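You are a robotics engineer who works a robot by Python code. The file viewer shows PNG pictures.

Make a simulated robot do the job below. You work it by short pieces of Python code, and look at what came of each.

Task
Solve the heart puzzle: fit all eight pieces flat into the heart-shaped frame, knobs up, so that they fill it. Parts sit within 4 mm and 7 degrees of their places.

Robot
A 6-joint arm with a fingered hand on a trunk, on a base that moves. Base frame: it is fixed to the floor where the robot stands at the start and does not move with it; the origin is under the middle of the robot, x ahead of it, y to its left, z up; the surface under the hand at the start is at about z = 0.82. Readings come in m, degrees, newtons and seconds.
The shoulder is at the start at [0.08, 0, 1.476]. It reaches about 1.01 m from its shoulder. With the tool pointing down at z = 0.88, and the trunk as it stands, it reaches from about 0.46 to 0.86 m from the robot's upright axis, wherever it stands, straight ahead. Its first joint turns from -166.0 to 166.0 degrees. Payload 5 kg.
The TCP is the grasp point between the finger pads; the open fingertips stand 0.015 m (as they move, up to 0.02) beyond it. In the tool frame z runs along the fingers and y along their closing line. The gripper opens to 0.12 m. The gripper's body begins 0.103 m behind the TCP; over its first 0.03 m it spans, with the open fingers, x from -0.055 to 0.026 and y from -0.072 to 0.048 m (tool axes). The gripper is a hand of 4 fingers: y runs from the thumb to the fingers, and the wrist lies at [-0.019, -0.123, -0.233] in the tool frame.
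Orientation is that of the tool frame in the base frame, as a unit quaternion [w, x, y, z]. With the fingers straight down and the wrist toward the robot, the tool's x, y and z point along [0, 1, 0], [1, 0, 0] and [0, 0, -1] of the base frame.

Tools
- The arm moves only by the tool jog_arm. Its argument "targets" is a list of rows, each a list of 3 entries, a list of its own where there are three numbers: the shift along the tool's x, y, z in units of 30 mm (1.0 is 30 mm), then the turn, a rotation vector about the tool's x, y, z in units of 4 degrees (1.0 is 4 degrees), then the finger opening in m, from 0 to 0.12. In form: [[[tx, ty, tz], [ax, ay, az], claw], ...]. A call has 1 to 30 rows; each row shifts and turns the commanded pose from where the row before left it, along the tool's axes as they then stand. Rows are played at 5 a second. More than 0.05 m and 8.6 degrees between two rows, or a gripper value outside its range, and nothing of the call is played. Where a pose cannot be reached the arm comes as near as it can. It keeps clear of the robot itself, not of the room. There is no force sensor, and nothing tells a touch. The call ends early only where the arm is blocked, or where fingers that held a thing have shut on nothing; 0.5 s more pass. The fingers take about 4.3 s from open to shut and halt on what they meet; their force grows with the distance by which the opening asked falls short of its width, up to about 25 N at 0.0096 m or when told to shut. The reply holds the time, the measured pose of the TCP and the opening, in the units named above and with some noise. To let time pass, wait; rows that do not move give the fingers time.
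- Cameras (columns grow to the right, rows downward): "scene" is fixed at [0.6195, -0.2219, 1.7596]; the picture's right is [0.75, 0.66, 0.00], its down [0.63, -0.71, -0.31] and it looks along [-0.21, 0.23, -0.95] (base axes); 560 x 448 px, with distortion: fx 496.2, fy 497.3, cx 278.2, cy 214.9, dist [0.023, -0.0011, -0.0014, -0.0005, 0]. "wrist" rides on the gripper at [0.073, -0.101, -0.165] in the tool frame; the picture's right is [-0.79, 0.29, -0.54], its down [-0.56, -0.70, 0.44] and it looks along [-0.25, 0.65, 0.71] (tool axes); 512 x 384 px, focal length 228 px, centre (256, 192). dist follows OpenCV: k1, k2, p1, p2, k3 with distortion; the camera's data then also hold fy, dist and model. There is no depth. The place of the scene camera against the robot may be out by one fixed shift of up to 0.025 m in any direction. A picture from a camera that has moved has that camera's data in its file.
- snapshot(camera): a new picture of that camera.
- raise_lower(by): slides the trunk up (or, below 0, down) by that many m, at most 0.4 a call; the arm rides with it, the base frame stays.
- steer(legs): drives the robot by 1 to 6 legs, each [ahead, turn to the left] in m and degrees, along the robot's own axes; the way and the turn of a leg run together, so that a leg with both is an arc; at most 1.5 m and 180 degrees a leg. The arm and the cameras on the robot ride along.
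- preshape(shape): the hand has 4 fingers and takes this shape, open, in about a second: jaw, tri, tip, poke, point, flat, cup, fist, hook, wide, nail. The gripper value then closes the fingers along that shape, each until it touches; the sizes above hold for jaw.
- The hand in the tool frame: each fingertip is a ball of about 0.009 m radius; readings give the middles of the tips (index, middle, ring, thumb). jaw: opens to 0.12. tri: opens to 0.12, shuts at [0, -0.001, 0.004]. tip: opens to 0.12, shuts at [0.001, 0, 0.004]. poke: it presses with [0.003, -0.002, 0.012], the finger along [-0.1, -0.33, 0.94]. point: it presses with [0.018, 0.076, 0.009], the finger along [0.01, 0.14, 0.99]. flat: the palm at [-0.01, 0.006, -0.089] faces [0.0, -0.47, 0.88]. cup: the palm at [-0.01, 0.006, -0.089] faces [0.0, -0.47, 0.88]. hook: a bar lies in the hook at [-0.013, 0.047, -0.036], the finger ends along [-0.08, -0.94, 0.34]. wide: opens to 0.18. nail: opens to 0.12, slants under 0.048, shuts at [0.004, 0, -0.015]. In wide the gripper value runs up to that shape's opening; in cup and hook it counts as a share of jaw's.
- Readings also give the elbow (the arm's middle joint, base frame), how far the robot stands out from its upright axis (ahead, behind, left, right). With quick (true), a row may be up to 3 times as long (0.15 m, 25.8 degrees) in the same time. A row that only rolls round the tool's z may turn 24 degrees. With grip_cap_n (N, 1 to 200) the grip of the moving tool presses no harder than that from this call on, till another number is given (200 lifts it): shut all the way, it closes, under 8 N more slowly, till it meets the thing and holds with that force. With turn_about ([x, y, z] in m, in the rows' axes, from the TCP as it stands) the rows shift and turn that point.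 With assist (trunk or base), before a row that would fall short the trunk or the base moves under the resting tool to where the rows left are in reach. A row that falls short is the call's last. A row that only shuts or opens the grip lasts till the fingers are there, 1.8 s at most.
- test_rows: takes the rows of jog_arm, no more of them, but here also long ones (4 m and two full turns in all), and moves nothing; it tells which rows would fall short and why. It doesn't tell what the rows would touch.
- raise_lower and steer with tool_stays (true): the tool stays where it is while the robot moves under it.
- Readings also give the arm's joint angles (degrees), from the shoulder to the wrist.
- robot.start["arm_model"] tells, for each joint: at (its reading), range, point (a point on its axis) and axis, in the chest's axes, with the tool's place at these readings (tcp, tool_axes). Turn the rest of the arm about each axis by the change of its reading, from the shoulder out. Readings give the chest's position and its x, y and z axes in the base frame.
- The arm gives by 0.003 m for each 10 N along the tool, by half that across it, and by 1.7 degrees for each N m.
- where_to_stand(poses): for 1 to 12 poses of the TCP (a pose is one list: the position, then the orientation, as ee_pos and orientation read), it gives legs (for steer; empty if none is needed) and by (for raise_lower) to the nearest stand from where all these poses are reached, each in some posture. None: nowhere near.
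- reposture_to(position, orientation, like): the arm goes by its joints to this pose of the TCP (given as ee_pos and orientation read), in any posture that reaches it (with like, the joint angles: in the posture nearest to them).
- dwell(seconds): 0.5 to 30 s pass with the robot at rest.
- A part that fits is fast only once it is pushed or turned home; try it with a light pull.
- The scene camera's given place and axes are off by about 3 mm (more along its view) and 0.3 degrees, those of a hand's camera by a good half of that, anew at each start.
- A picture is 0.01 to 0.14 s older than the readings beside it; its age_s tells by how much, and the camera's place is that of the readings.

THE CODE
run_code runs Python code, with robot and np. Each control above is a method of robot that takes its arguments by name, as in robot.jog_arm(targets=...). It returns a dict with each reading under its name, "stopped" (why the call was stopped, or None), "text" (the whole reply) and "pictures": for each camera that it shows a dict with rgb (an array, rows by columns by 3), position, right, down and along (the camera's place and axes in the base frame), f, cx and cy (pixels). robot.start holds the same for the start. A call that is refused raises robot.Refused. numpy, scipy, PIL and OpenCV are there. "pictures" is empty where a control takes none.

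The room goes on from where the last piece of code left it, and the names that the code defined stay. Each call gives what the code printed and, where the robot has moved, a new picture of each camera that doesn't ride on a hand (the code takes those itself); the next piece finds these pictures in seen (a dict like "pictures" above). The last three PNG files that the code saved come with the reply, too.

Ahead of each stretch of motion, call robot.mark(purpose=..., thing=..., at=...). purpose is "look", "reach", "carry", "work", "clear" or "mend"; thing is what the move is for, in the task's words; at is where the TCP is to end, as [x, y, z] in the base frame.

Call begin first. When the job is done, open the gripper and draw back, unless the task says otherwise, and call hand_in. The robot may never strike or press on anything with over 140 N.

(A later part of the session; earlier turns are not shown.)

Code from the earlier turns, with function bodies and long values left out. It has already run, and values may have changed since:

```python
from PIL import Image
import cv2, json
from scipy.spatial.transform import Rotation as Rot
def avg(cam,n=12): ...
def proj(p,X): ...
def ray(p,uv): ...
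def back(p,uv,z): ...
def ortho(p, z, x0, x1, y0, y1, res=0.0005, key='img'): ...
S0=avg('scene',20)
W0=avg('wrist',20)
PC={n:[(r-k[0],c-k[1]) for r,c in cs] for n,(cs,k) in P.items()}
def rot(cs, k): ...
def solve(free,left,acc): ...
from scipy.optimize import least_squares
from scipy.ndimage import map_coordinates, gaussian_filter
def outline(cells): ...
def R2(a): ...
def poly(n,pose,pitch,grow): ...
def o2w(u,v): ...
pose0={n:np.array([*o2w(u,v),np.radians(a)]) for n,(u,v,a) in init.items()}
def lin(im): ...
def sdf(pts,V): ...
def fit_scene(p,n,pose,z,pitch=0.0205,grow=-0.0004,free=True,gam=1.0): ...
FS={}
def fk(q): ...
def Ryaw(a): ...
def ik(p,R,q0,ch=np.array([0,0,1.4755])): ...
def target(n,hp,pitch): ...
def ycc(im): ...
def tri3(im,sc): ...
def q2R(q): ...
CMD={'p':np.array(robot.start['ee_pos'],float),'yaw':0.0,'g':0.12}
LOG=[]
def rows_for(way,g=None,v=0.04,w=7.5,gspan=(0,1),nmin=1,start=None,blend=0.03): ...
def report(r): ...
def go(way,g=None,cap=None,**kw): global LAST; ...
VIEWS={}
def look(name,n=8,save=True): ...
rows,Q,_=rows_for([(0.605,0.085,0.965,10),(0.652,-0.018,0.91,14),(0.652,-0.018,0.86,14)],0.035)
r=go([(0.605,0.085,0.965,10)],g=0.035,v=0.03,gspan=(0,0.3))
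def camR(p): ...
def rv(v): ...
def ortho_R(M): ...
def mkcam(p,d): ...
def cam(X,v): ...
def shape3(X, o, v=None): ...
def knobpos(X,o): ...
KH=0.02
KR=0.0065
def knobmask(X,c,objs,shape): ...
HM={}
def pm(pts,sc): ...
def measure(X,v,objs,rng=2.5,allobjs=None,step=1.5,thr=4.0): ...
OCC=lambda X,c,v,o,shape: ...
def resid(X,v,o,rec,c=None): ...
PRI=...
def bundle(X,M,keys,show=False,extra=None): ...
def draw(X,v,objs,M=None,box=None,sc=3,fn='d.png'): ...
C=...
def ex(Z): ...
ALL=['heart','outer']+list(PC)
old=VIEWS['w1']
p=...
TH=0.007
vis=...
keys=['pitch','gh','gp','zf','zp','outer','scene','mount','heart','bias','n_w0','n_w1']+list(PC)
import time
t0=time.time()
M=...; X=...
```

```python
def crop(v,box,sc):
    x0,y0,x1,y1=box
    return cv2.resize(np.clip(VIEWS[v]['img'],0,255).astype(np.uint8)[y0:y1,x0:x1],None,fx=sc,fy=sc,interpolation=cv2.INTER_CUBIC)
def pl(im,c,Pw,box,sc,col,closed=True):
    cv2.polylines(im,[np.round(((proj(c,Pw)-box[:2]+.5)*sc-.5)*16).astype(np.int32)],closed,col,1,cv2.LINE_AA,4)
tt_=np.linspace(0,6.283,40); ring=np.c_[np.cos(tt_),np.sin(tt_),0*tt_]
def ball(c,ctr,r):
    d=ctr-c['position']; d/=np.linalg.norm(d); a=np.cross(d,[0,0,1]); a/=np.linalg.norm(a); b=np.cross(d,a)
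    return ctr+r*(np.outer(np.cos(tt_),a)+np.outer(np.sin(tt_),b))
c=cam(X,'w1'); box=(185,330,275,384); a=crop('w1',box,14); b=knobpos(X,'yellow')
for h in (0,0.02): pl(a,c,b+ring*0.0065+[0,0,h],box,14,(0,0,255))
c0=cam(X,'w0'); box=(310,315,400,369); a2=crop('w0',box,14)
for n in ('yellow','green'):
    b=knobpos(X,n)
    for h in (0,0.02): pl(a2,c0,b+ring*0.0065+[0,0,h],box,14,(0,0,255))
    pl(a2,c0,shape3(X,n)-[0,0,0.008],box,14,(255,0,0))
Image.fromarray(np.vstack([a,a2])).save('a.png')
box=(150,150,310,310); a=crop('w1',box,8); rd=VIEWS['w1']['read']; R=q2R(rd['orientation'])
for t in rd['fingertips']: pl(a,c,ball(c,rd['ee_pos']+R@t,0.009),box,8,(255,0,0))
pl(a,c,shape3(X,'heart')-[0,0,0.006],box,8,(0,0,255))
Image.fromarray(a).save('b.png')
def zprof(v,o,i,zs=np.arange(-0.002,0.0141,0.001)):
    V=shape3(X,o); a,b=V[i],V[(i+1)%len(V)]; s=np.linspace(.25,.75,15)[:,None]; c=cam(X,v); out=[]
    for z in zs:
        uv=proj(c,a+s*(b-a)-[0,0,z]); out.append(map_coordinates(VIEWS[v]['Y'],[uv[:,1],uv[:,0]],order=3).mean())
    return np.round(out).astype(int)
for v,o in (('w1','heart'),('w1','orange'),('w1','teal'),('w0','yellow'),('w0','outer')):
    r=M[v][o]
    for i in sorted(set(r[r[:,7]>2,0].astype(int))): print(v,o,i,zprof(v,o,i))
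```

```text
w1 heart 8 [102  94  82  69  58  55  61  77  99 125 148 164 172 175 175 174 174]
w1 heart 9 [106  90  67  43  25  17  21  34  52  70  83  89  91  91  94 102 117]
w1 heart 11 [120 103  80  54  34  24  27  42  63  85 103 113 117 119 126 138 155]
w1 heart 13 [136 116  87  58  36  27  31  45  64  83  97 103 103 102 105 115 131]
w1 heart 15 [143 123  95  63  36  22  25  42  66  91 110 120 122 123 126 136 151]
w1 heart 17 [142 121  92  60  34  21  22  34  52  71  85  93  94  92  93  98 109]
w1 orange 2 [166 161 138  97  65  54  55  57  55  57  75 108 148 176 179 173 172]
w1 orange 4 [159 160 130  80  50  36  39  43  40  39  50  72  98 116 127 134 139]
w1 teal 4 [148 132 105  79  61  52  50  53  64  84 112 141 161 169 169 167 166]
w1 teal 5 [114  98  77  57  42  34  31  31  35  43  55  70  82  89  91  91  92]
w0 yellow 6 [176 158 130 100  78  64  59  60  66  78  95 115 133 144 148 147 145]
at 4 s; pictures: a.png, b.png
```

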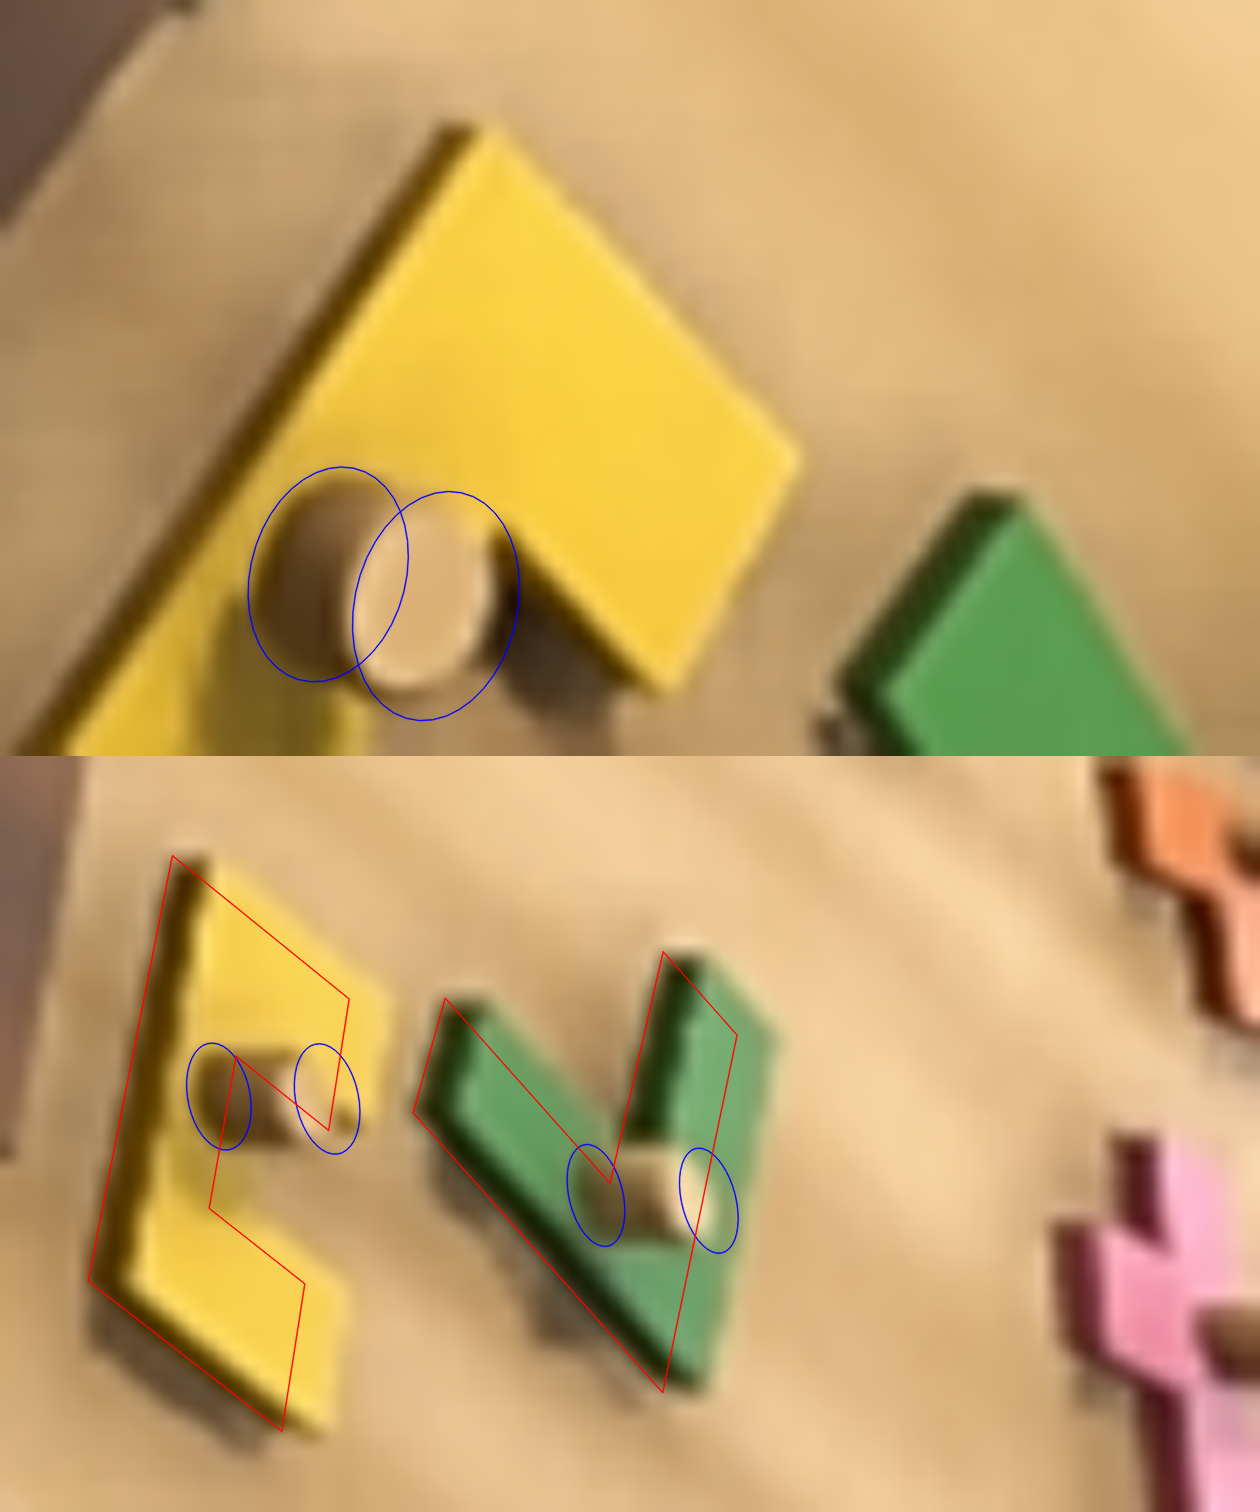

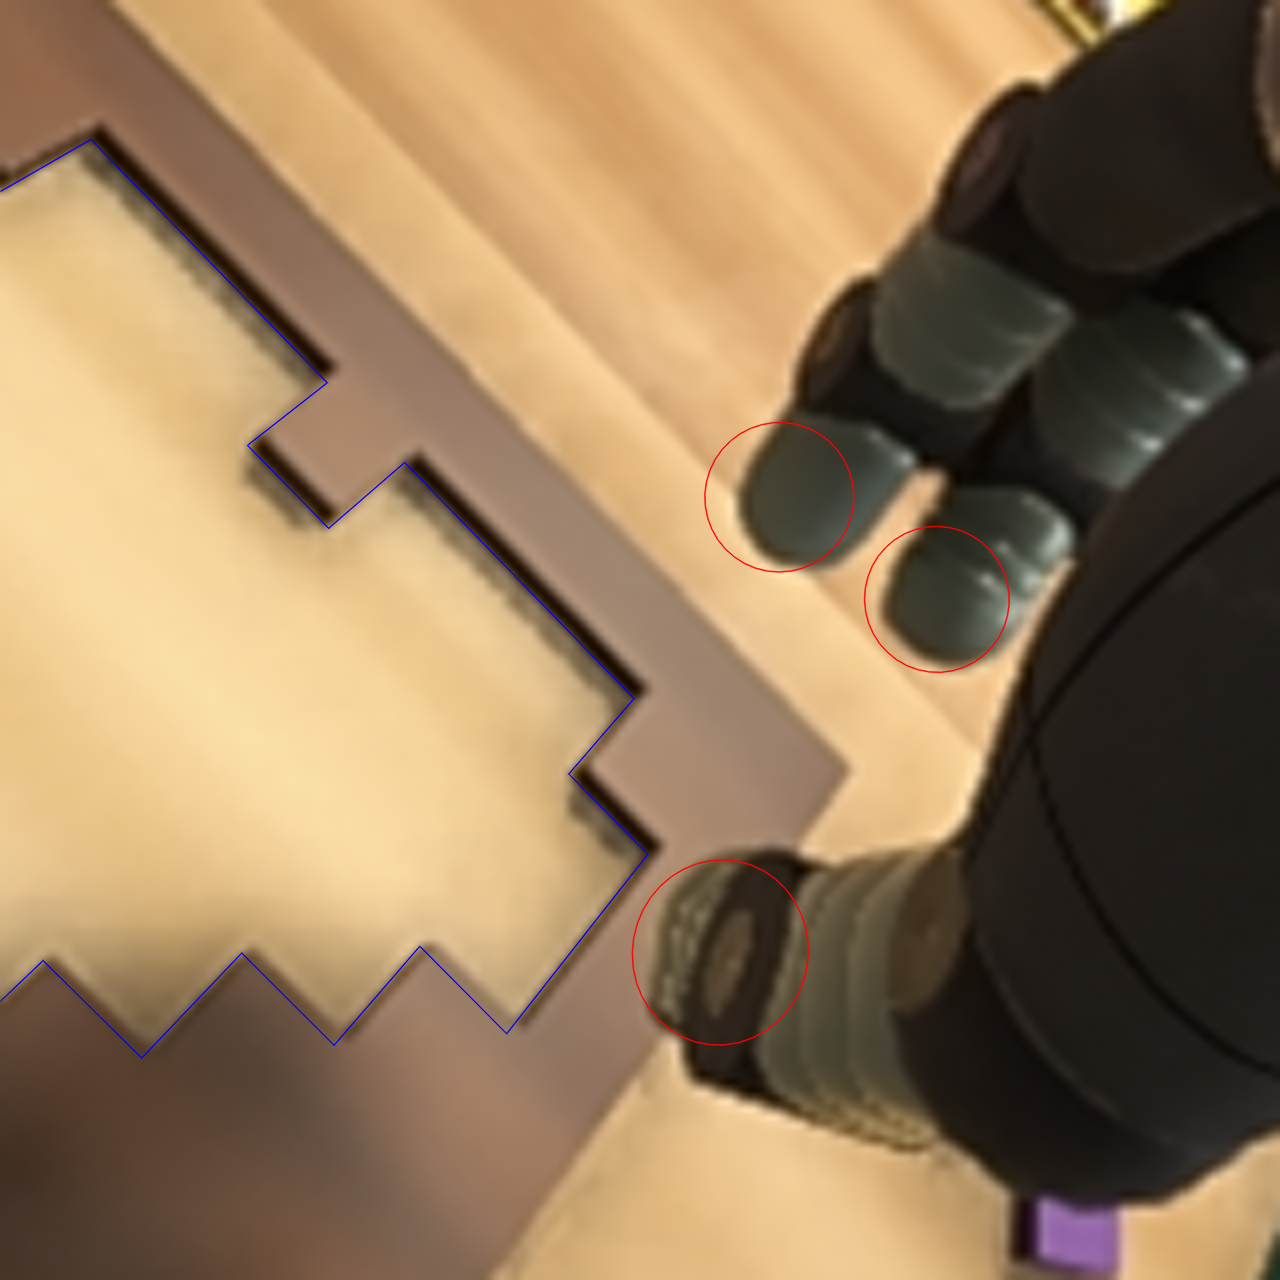

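```python
KH=0.018; KR=0.006; TH=0.009
rd=VIEWS['w1']['read']; R=q2R(rd['orientation']); c=cam(X,'w1')
tipw=np.array(rd['ee_pos'])+R@np.array([0,0.01,0.004]); tipuv=proj(c,tipw)+[3.0,0.45]
def ex(Z): return np.r_[(proj(cam(Z,'w1'),tipw)-tipuv)/0.8,(Z['pitch']-0.02)/0.00003]
X=bundle(X,M,keys,show=True,extra=ex)
X['zi']=X['zf']+0.003
k=knobpos(X,'purple')
robot.mark(purpose='reach',thing='purple piece',at=[float(k[0]),float(k[1]),float(k[2]+0.016)])
r=robot.preshape(shape='tip'); CMD['g']=0.12; report(r)
r=go([(k[0],k[1],k[2]+0.06,14),(k[0],k[1],k[2]+0.03,14)],g=0.028,v=0.015,gspan=(0,0.05),nmin=16)
p=look('w2')
```

```text
pitch [20.02] +- [0.03]
gh [0.06] +- [0.07]
gp [-0.48] +- [0.06]
zf [843.88] +- [1.49]
zp [840.91] +- [1.52]
outer [ 90.15 110.08] +- [0.15 0.17]
scene [ 2.14  6.13 12.79  5.56  2.01  0.72] +- [2.79 3.17 2.19 2.93 3.03 2.28]
mount [-2.04 -0.35  0.14  1.62  0.12  1.65] +- [0.77 0.84 1.72 1.5  1.59 1.84]
heart [ 602.52  157.18 -104.26] +- [1.15 0.81 2.28]
bias [ 93.32 -80.04] +- [53.64 43.85]
n_w0 [ 0.07  0.07  0.05 -0.48  0.66  0.36] +- [0.28 0.29 0.29 1.1  1.05 1.03]
n_w1 [-0.12 -0.08 -0.05  0.74 -0.64 -0.1 ] +- [0.28 0.29 0.28 1.14 1.06 1.02]
yellow [ 523.28   17.45 -144.21] +- [1.19 0.87 5.05]
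green [ 537.7   -61.89 -318.65] +- [1.25 0.92 4.58]
red [ 465.22 -115.3   -33.98] +- [ 1.59  1.07 21.21]
blue [ 476.43 -213.59 -301.87] +- [ 1.72  1.22 21.19]
pink [ 567.86 -216.5    26.87] +- [1.5  1.07 8.57]
teal [ 661.3  -119.9   -93.11] +- [1.32 0.94 4.86]
orange [ 656.16 -241.13  148.65] +- [ 1.47  1.11 12.81]
purple [653.72 -16.13 381.16] +- [1.24 0.88 8.93]
t 4.8 stop None cmd [0.605 0.085 0.965] 10.0 err mm [-1.2  1.1 -1.1] deg [ 0.16  0.01 -0.18] gap 0.1115 chest [-0.0002, -0.0002, 1.4755]
  tips [[0.003, 0.0652, 0.004], [-0.0119, -0.0046, -0.0515], [-0.0327, -0.0083, -0.0651], [-0.0001, -0.0695, 0.0023]] q [-6.4, 7.0, 0.0, 110.1, 2.1, -80.2, -3.0]
t 8.4 stop None cmd [ 0.6537 -0.0161  0.8709] 14.0 err mm [-0.4  1.3 -1.9] deg [ 0.12  0.34 -0.19] gap 0.0287 chest [-0.0002, -0.0003, 1.4755]
  tips [[0.0008, 0.0225, 0.0049], [-0.0113, -0.0036, -0.0554], [-0.0329, -0.0082, -0.0669], [0.0002, -0.0235, 0.0029]] q [7.9, 12.0, 0.0, 87.4, 14.2, -65.4, -23.7]
at 8 s; pictures: scene, w.png
```

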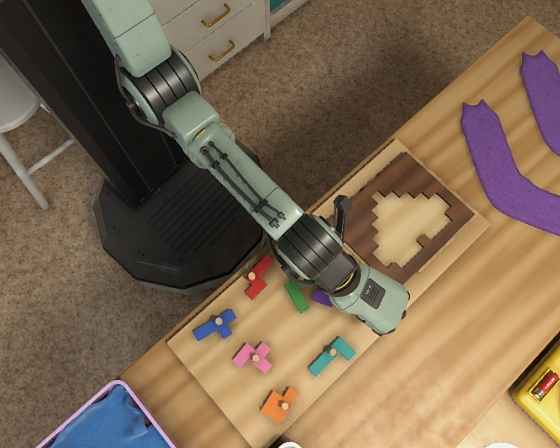

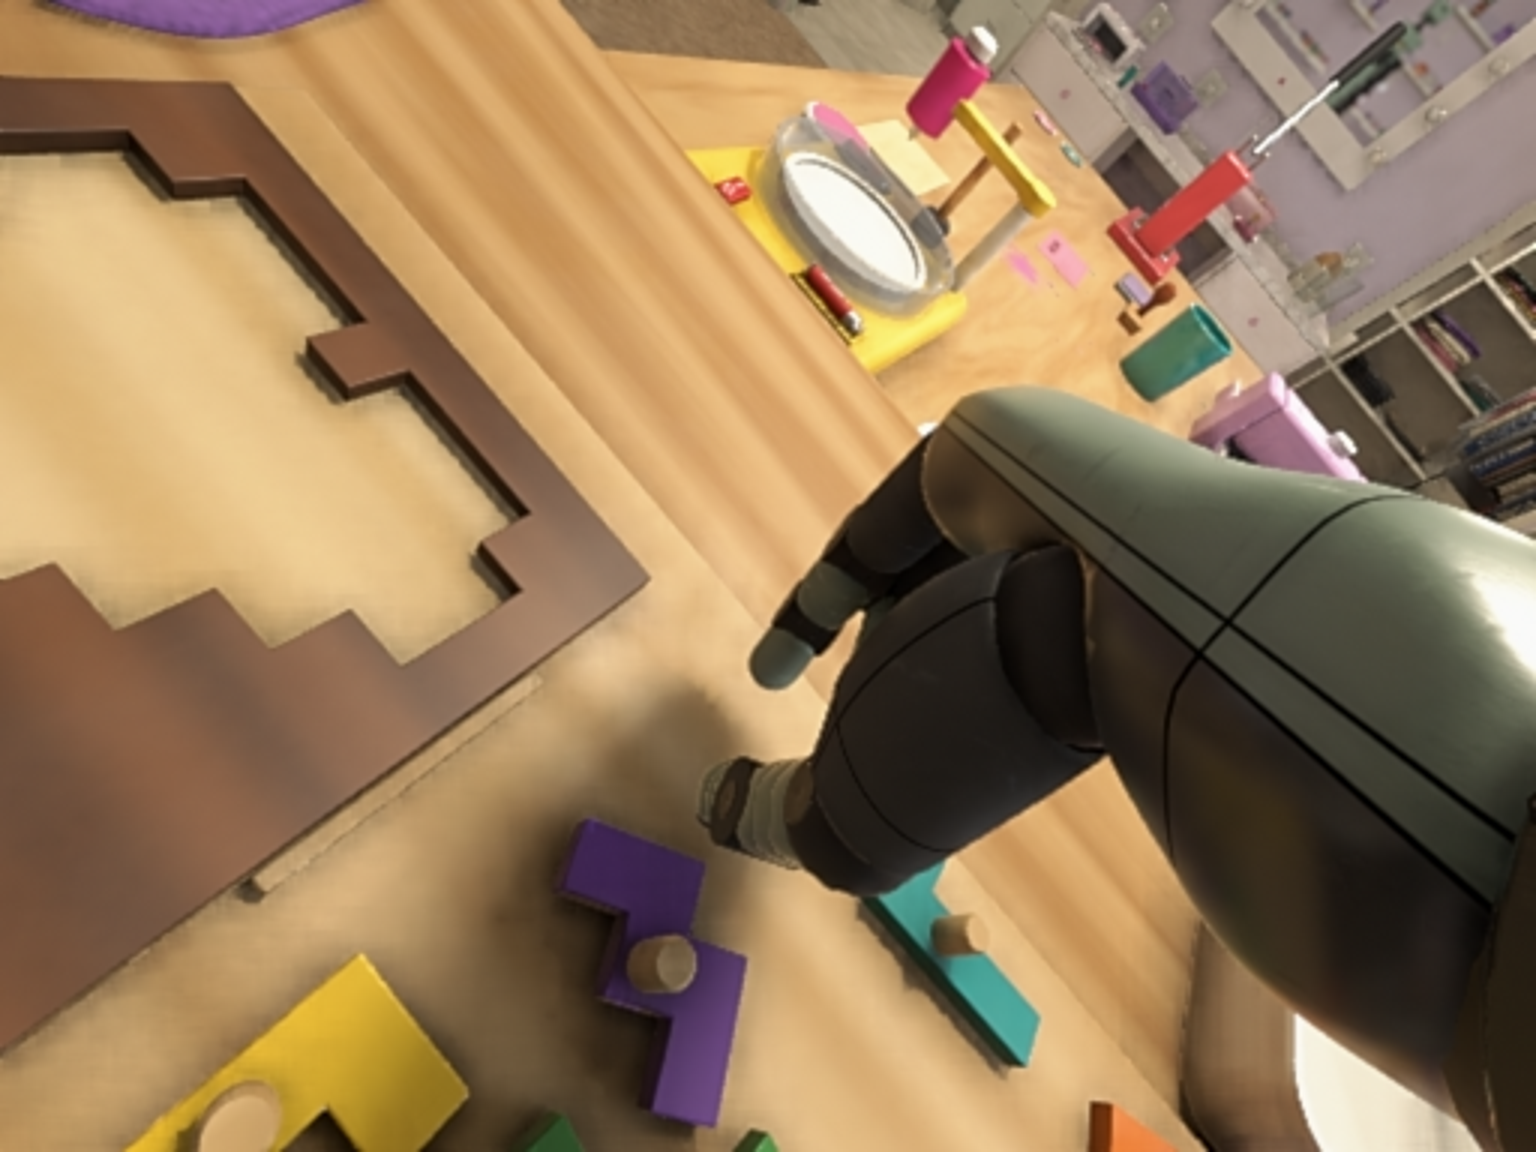

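```python
HM['w2']=pm([(748,665),(790,595),(850,510),(980,385),(1536,530),(1536,1152),(1470,1152),(1300,1030),(1180,890),(1105,760),(880,895),(790,870),(712,843),(695,795),(720,758),(805,755),(825,705),(835,650),(780,692)],3)
VIEWS['s1']=avg('scene',6); X['n_w2']=np.zeros(6)
p_old=VIEWS['w2']; p=look('w2',10,False); print(np.abs(p['img']-p_old['img']).mean())
c=cam(X,'w2')
print(back(c,np.array([675,962])/3-.5,X['zp'][0]+KH))
for uv in ((590,820),(703,862),(747,960),(715,1125)): print(back(c,np.array(uv)/3-.5,X['zp'][0]))
print(shape3(X,'purple'))
draw(X,'w2',ALL,fn='a.png'); draw(X,'s1',ALL,box=(170,130,500,440),sc=4,fn='c.png');
```

```text
4.431086307101779
[ 0.5900517  -0.03178445  0.85890741]
[0.60753653 0.0038837  0.84090741]
[ 0.62095996 -0.0300646   0.84090741]
[ 0.60903868 -0.05680919  0.84090741]
[ 0.57392029 -0.06986072  0.84090741]
[[ 0.63728819 -0.0545487   0.84090741]
 [ 0.67356024 -0.04001246  0.84090741]
 [ 0.66611333 -0.02143028  0.84090741]
 [ 0.68469551 -0.01398336  0.84090741]
 [ 0.67015928  0.02228869  0.84090741]
 [ 0.65246941  0.01519938  0.84090741]
 [ 0.65991633 -0.00338281  0.84090741]
 [ 0.64133414 -0.01082973  0.84090741]
 [ 0.64878106 -0.02941191  0.84090741]
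 [ 0.63019888 -0.03685883  0.84090741]]
at 8 s; pictures: a.png, c.png
```

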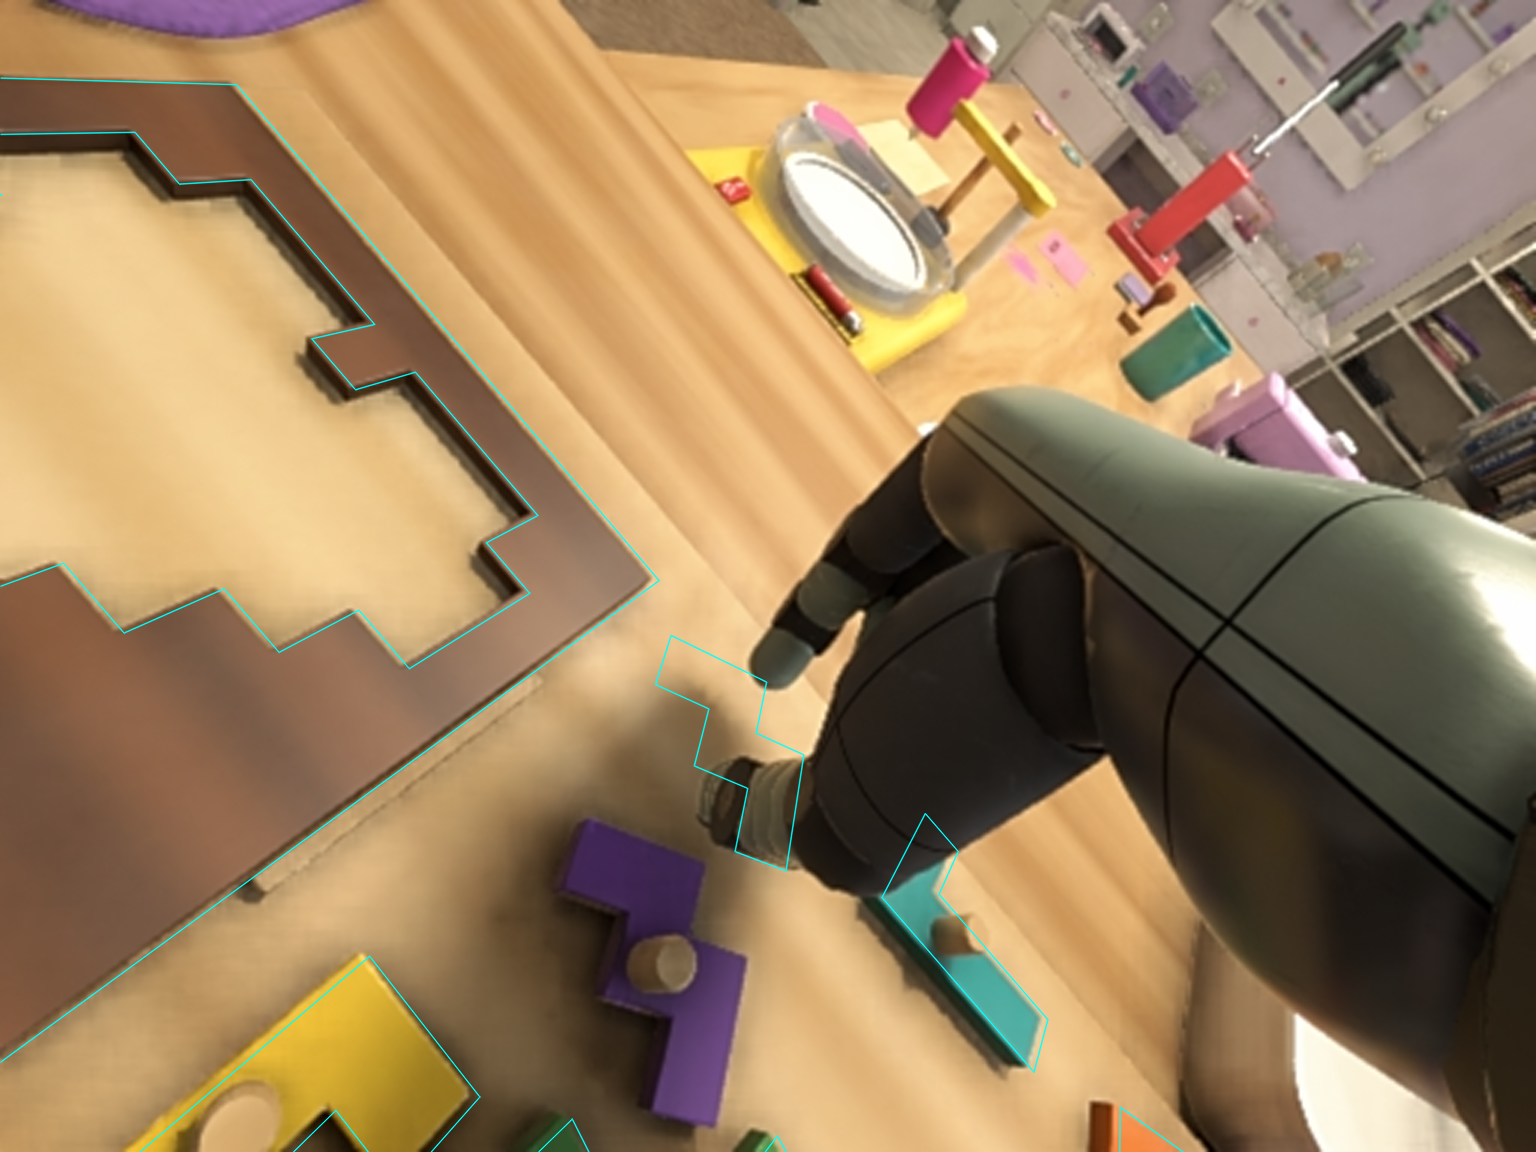

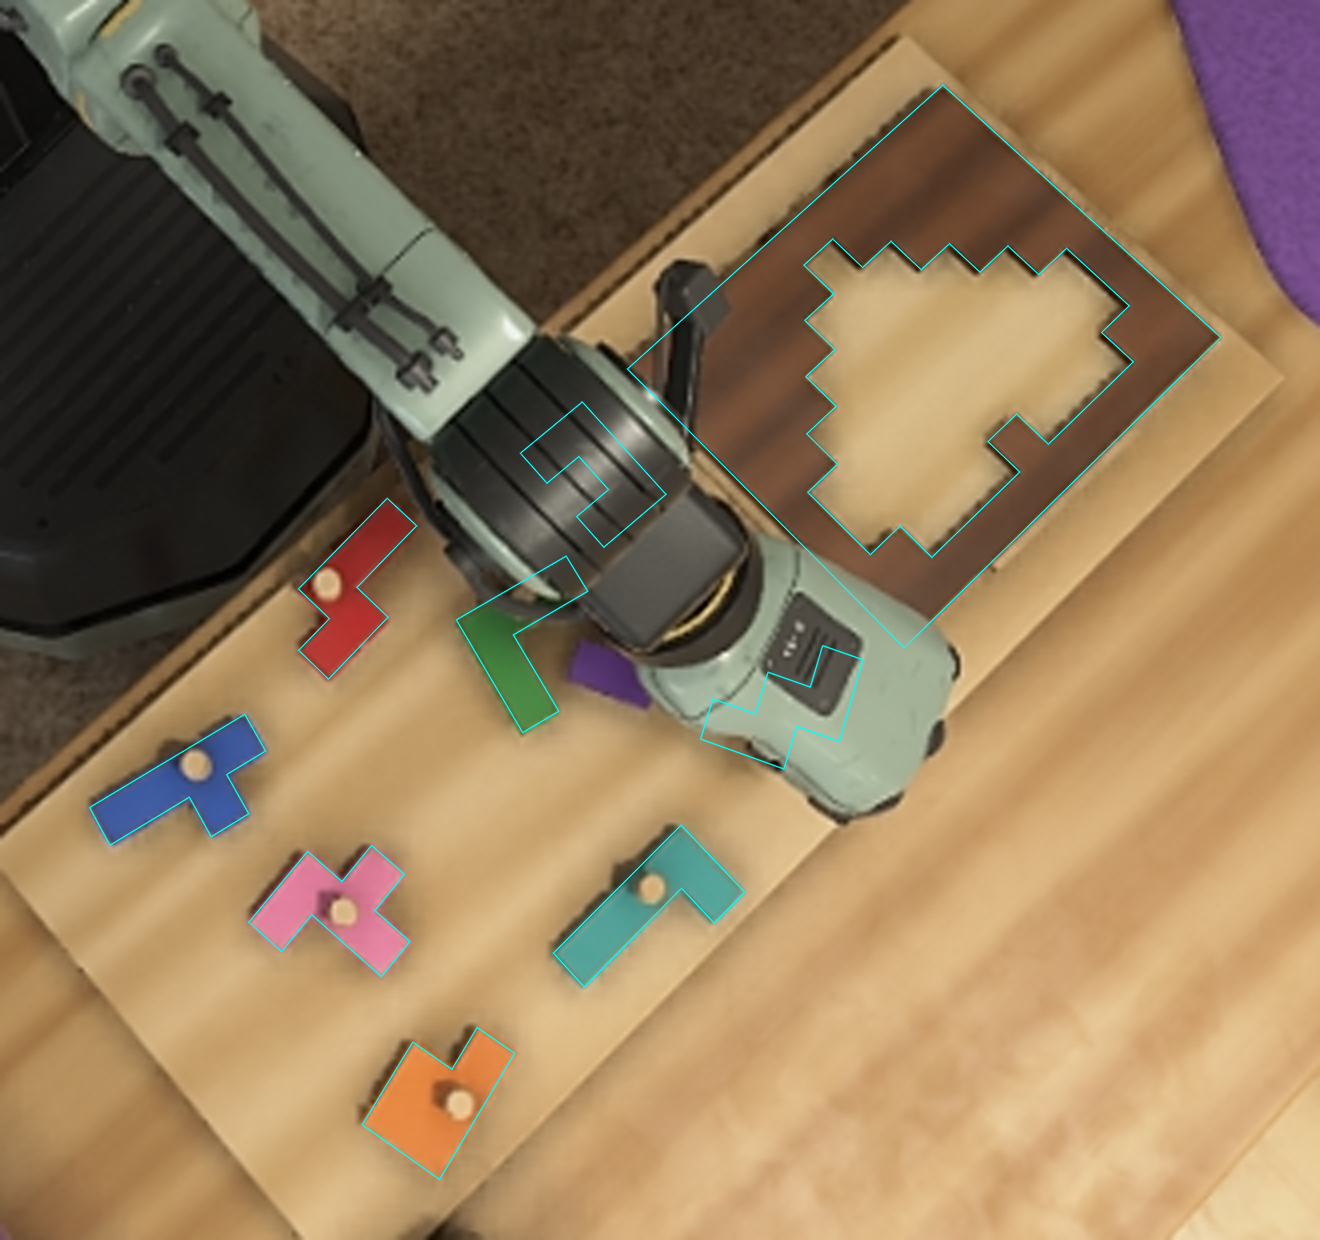

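```python
print(p_old['position'],p['position'],p_old['img'].mean(),p['img'].mean())
print(cv2.phaseCorrelate(p_old['img'][0:300,0:230].mean(2),p['img'][0:300,0:230].mean(2)))
PRI['n_']=[.0008]*3+[np.radians(.15)]*3
X['purple_a']=np.array([0.5900,-0.0335,X['purple'][2],X['zp'][0],0,0])
X['n_w2']=np.array([0.002,0.0005,0,0,0,0])
vis['w2']=['heart','outer','yellow','teal','purple_a','green','orange']
for it in range(4):
    M['w2']=measure(X,'w2',vis['w2'],rng=[3,2,1.25,1.25][it])
    X=bundle(X,{'w2':M['w2']},['n_w2','purple_a'])
keys+=['n_w2','purple_a']
def ex(Z): return np.r_[(Z['pitch']-0.02)/0.00001]
X=bundle(X,M,keys,show=True,extra=ex)
for v in M: print(v,{o:(len(r),round(float(np.std(resid(X,v,o,r))),2)) for o,r in M[v].items()})
for k in ('w0','w1','w2'):
    p=VIEWS[k]; R=Ryaw(p['cmd']['yaw']); c=cam(X,k); R1=q2R(p['read']['orientation'])
    print(k,'given-cmd',np.round(R.T@(p['position']-p['cmd']['p'])*1000,2),'given-read',np.round(R1.T@(p['position']-p['read']['ee_pos'])*1000,2),'fit-cmd',np.round(R.T@(c['position']-p['cmd']['p'])*1000,2),np.round(Rot.from_matrix(R.T@camR(c)).as_rotvec(degrees=True),2))
    print('   tcp in cam: given/read',np.round(camR(p).T@(p['read']['ee_pos']-p['position'])*1000,2),'fit/read',np.round(camR(c).T@(p['read']['ee_pos']-c['position'])*1000,2),'fit/cmd',np.round(camR(c).T@(p['cmd']['p']-c['position'])*1000,2))
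draw(X,'w2',vis['w2'],M['w2'],fn='a.png');
```

```text
[0.5372 0.032  1.0337] [0.5372 0.032  1.0337] 121.13003540039062 125.56088121202255
((-0.004257193394920478, 0.007805395786022018), 1.0001223478081684)
pitch [20.] +- [0.01]
gh [0.12] +- [0.04]
gp [-0.49] +- [0.04]
zf [844.89] +- [1.87]
zp [841.54] +- [1.87]
outer [ 89.93 109.98] +- [0.1 0.1]
scene [ 2.02  6.81 11.72  6.23  0.9  -1.03] +- [3.05 3.21 2.35 2.79 2.85 2.42]
mount [-0.08  0.18 -0.58  1.06 -1.43  0.81] +- [1.75 1.71 1.74 1.78 1.8  2.04]
heart [ 601.82  156.53 -103.14] +- [1.78 1.76 2.41]
bias [ 60.   -77.84] +- [52.51 33.56]
n_w0 [-0.26  0.04  0.31 -0.23  0.58  0.52] +- [0.61 0.68 0.63 1.68 1.62 1.51]
n_w1 [-0.99 -0.21 -0.11  1.46 -0.79 -0.15] +- [0.52 0.53 0.51 1.57 1.53 1.45]
yellow [ 522.85   16.53 -143.11] +- [1.83 1.78 3.54]
green [ 537.44  -62.85 -316.05] +- [1.88 1.79 4.37]
red [ 464.8  -116.11  -33.44] +- [ 2.14  1.87 21.42]
blue [ 476.14 -214.66 -297.84] +- [ 2.25  1.92 21.13]
pink [ 567.71 -217.26   28.85] +- [2.1  1.84 8.66]
teal [ 661.08 -120.36  -92.58] +- [1.93 1.8  3.55]
orange [ 655.98 -241.47  150.47] +- [ 2.06  1.85 11.27]
purple [653.23 -16.64 385.35] +- [1.86 1.79 9.01]
n_w2 [ 1.23  0.2  -0.31 -0.64 -0.6   0.09] +- [0.54 0.58 0.55 1.58 1.59 1.44]
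purple_a [591.43 -36.22 358.02 841.04   9.67  32.92] +- [ 1.86  1.78  4.8   1.92  8.24 10.01]
s0 {'heart': (80, 0.13), 'outer': (194, 0.26), 'yellow': (24, 0.12), 'green': (27, 0.28), 'red': (24, 0.09), 'blue': (27, 0.18), 'pink': (41, 0.14), 'teal': (31, 0.1), 'orange': (31, 0.54), 'purple': (23, 0.11)}
w0 {'heart': (21, 0.21), 'outer': (71, 0.09), 'yellow': (34, 0.11), 'green': (33, 0.1), 'pink': (17, 0.32), 'teal': (21, 0.11), 'orange': (11, 0.15), 'purple': (7, 0.08)}
w1 {'heart': (212, 0.12), 'outer': (260, 0.08), 'yellow': (63, 0.08), 'green': (36, 0.1), 'teal': (57, 0.11), 'orange': (21, 0.14), 'purple': (4, 0.12)}
w2 {'heart': (307, 0.16), 'outer': (174, 0.15), 'yellow': (66, 0.19), 'teal': (73, 0.1), 'purple_a': (146, 0.24), 'green': (12, 0.41), 'orange': (14, 0.12)}
w0 given-cmd [  74.7 -101.9 -165.9] given-read [  74.32 -102.24 -165.86] fit-cmd [  74.91 -102.33 -165.81] [-34.69  48.06 140.68]
   tcp in cam: given/read [ -1.38  43.66 203.9 ] fit/read [ -0.81  43.62 204.14] fit/cmd [ -0.81  43.62 204.14]
w1 given-cmd [  72.58 -102.35 -164.4 ] given-read [  72.2  -102.34 -165.14] fit-cmd [  73.62 -103.09 -164.32] [-34.49  48.24 140.95]
   tcp in cam: given/read [ -3.63  41.81 202.95] fit/read [ -2.07  42.34 203.55] fit/cmd [ -0.33  41.84 203.22]
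w2 given-cmd [  74.89 -101.42 -162.79] given-read [  73.73 -102.44 -163.91] fit-cmd [  73.99 -101.93 -163.88] [-34.56  47.92 140.9 ]
   tcp in cam: given/read [ -1.58  42.44 202.47] fit/read [ -2.28  42.14 203.34] fit/cmd [-1.3000e-01  4.2010e+01  2.0238e+02]
at 8 s; pictures: a.png
```

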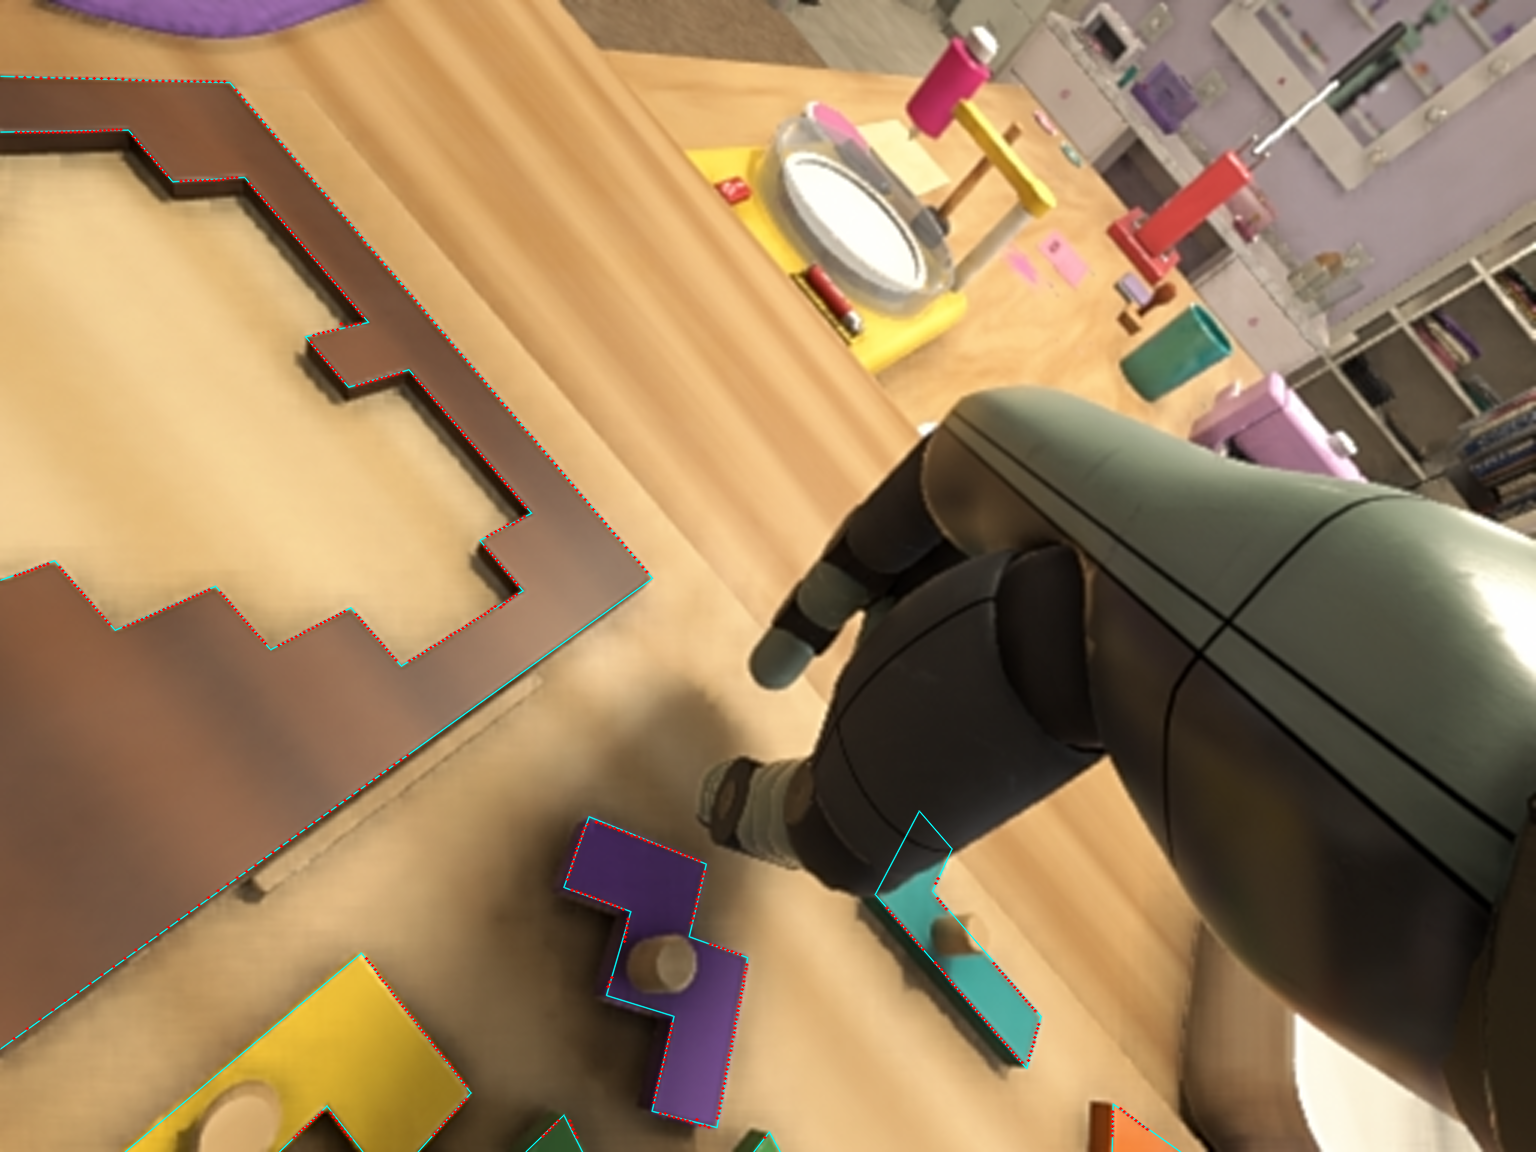

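```python
def peredge(X,v,o,rec):
    e=resid(X,v,o,rec)
    for i in sorted(set(rec[:,0].astype(int))):
        m=rec[:,0]==i; print('  ',o,i,m.sum(),'side %.1f grad %.0f res %.2f sd %.2f'%(rec[m,7].mean(),rec[m,8].mean(),e[m].mean(),e[m].std()))
for o in ('purple_a','teal','yellow','heart','outer'): peredge(X,'w2',o,M['w2'][o])
box=(175,262,265,384)
Image.fromarray(np.hstack([crop('w2',box,9),draw(X,'w2',['purple_a'],M['w2'],box,9,None)])).save('a.png')
RTC=Rot.from_rotvec([-34.68,48.05,140.72],degrees=True).as_matrix()  # camera axes in tool frame
TC=np.array([-0.0007,0.0423,0.203])
def toolpose(X,v):
    c=cam(X,v); Rc=camR(c); return c['position']+Rc@TC, Rc@RTC.T
def tipsview(v,box=(215,185,300,295),sc=10):
    a=crop(v,box,sc); c=cam(X,v); p,R=toolpose(X,v)
    for t in VIEWS[v]['read']['fingertips']: pl(a,c,ball(c,p+R@t,0.009),box,sc,(255,0,0))
    return a
Image.fromarray(np.hstack([tipsview('w1'),tipsview('w2')])).save('b.png')
```

```text
purple_a 0 35 side -5.4 grad 54 res 0.03 sd 0.15
   purple_a 1 8 side -2.2 grad 33 res -0.18 sd 0.07
   purple_a 2 12 side -4.3 grad 16 res 0.09 sd 0.12
   purple_a 3 25 side -3.1 grad 14 res 0.14 sd 0.26
   purple_a 4 14 side 2.9 grad -8 res 0.06 sd 0.18
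   purple_a 5 13 side 2.4 grad -12 res 0.18 sd 0.12
   purple_a 6 9 side 3.9 grad -10 res 0.25 sd 0.35
   purple_a 8 18 side 4.9 grad -31 res 0.08 sd 0.09
   purple_a 9 12 side -0.1 grad -9 res -0.11 sd 0.47
   teal 0 9 side -6.7 grad 42 res 0.04 sd 0.08
   teal 1 19 side -5.0 grad 42 res 0.20 sd 0.04
   teal 2 2 side -4.9 grad 40 res 0.06 sd 0.02
   teal 5 43 side 4.9 grad -61 res 0.09 sd 0.09
   yellow 2 10 side -1.9 grad -76 res -0.07 sd 0.10
   yellow 3 8 side -0.1 grad -55 res -0.54 sd 0.07
   yellow 4 12 side -3.2 grad -56 res -0.05 sd 0.06
   yellow 5 36 side -1.6 grad -51 res -0.03 sd 0.11
   heart 8 25 side 9.3 grad -36 res -0.12 sd 0.17
   heart 9 12 side 4.8 grad -48 res 0.02 sd 0.06
   heart 10 13 side 8.1 grad -47 res -0.02 sd 0.16
   heart 11 39 side 5.0 grad -45 res 0.08 sd 0.05
   heart 12 11 side -6.2 grad 12 res -0.21 sd 0.40
   heart 13 12 side 4.8 grad -48 res 0.11 sd 0.08
   heart 14 11 side 5.5 grad -48 res -0.16 sd 0.05
   heart 15 39 side 5.0 grad -54 res 0.02 sd 0.04
   heart 16 10 side -3.0 grad 3 res -0.03 sd 0.25
   heart 17 12 side 4.8 grad -67 res 0.03 sd 0.04
   heart 18 29 side -2.2 grad 21 res -0.07 sd 0.24
   heart 19 14 side -3.8 grad 50 res 0.02 sd 0.04
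   heart 20 17 side -3.7 grad 44 res 0.01 sd 0.05
   heart 21 16 side -3.1 grad 39 res 0.00 sd 0.07
   heart 22 21 side -5.2 grad 54 res 0.15 sd 0.04
   heart 23 17 side -1.9 grad 48 res 0.06 sd 0.05
   heart 24 9 side -6.7 grad 62 res 0.17 sd 0.06
   outer 0 43 side 1.5 grad -27 res 0.21 sd 0.14
   outer 1 100 side -5.2 grad 59 res 0.03 sd 0.06
   outer 2 31 side -9.0 grad 47 res -0.13 sd 0.17
at 8 s; pictures: a.png, b.png
```

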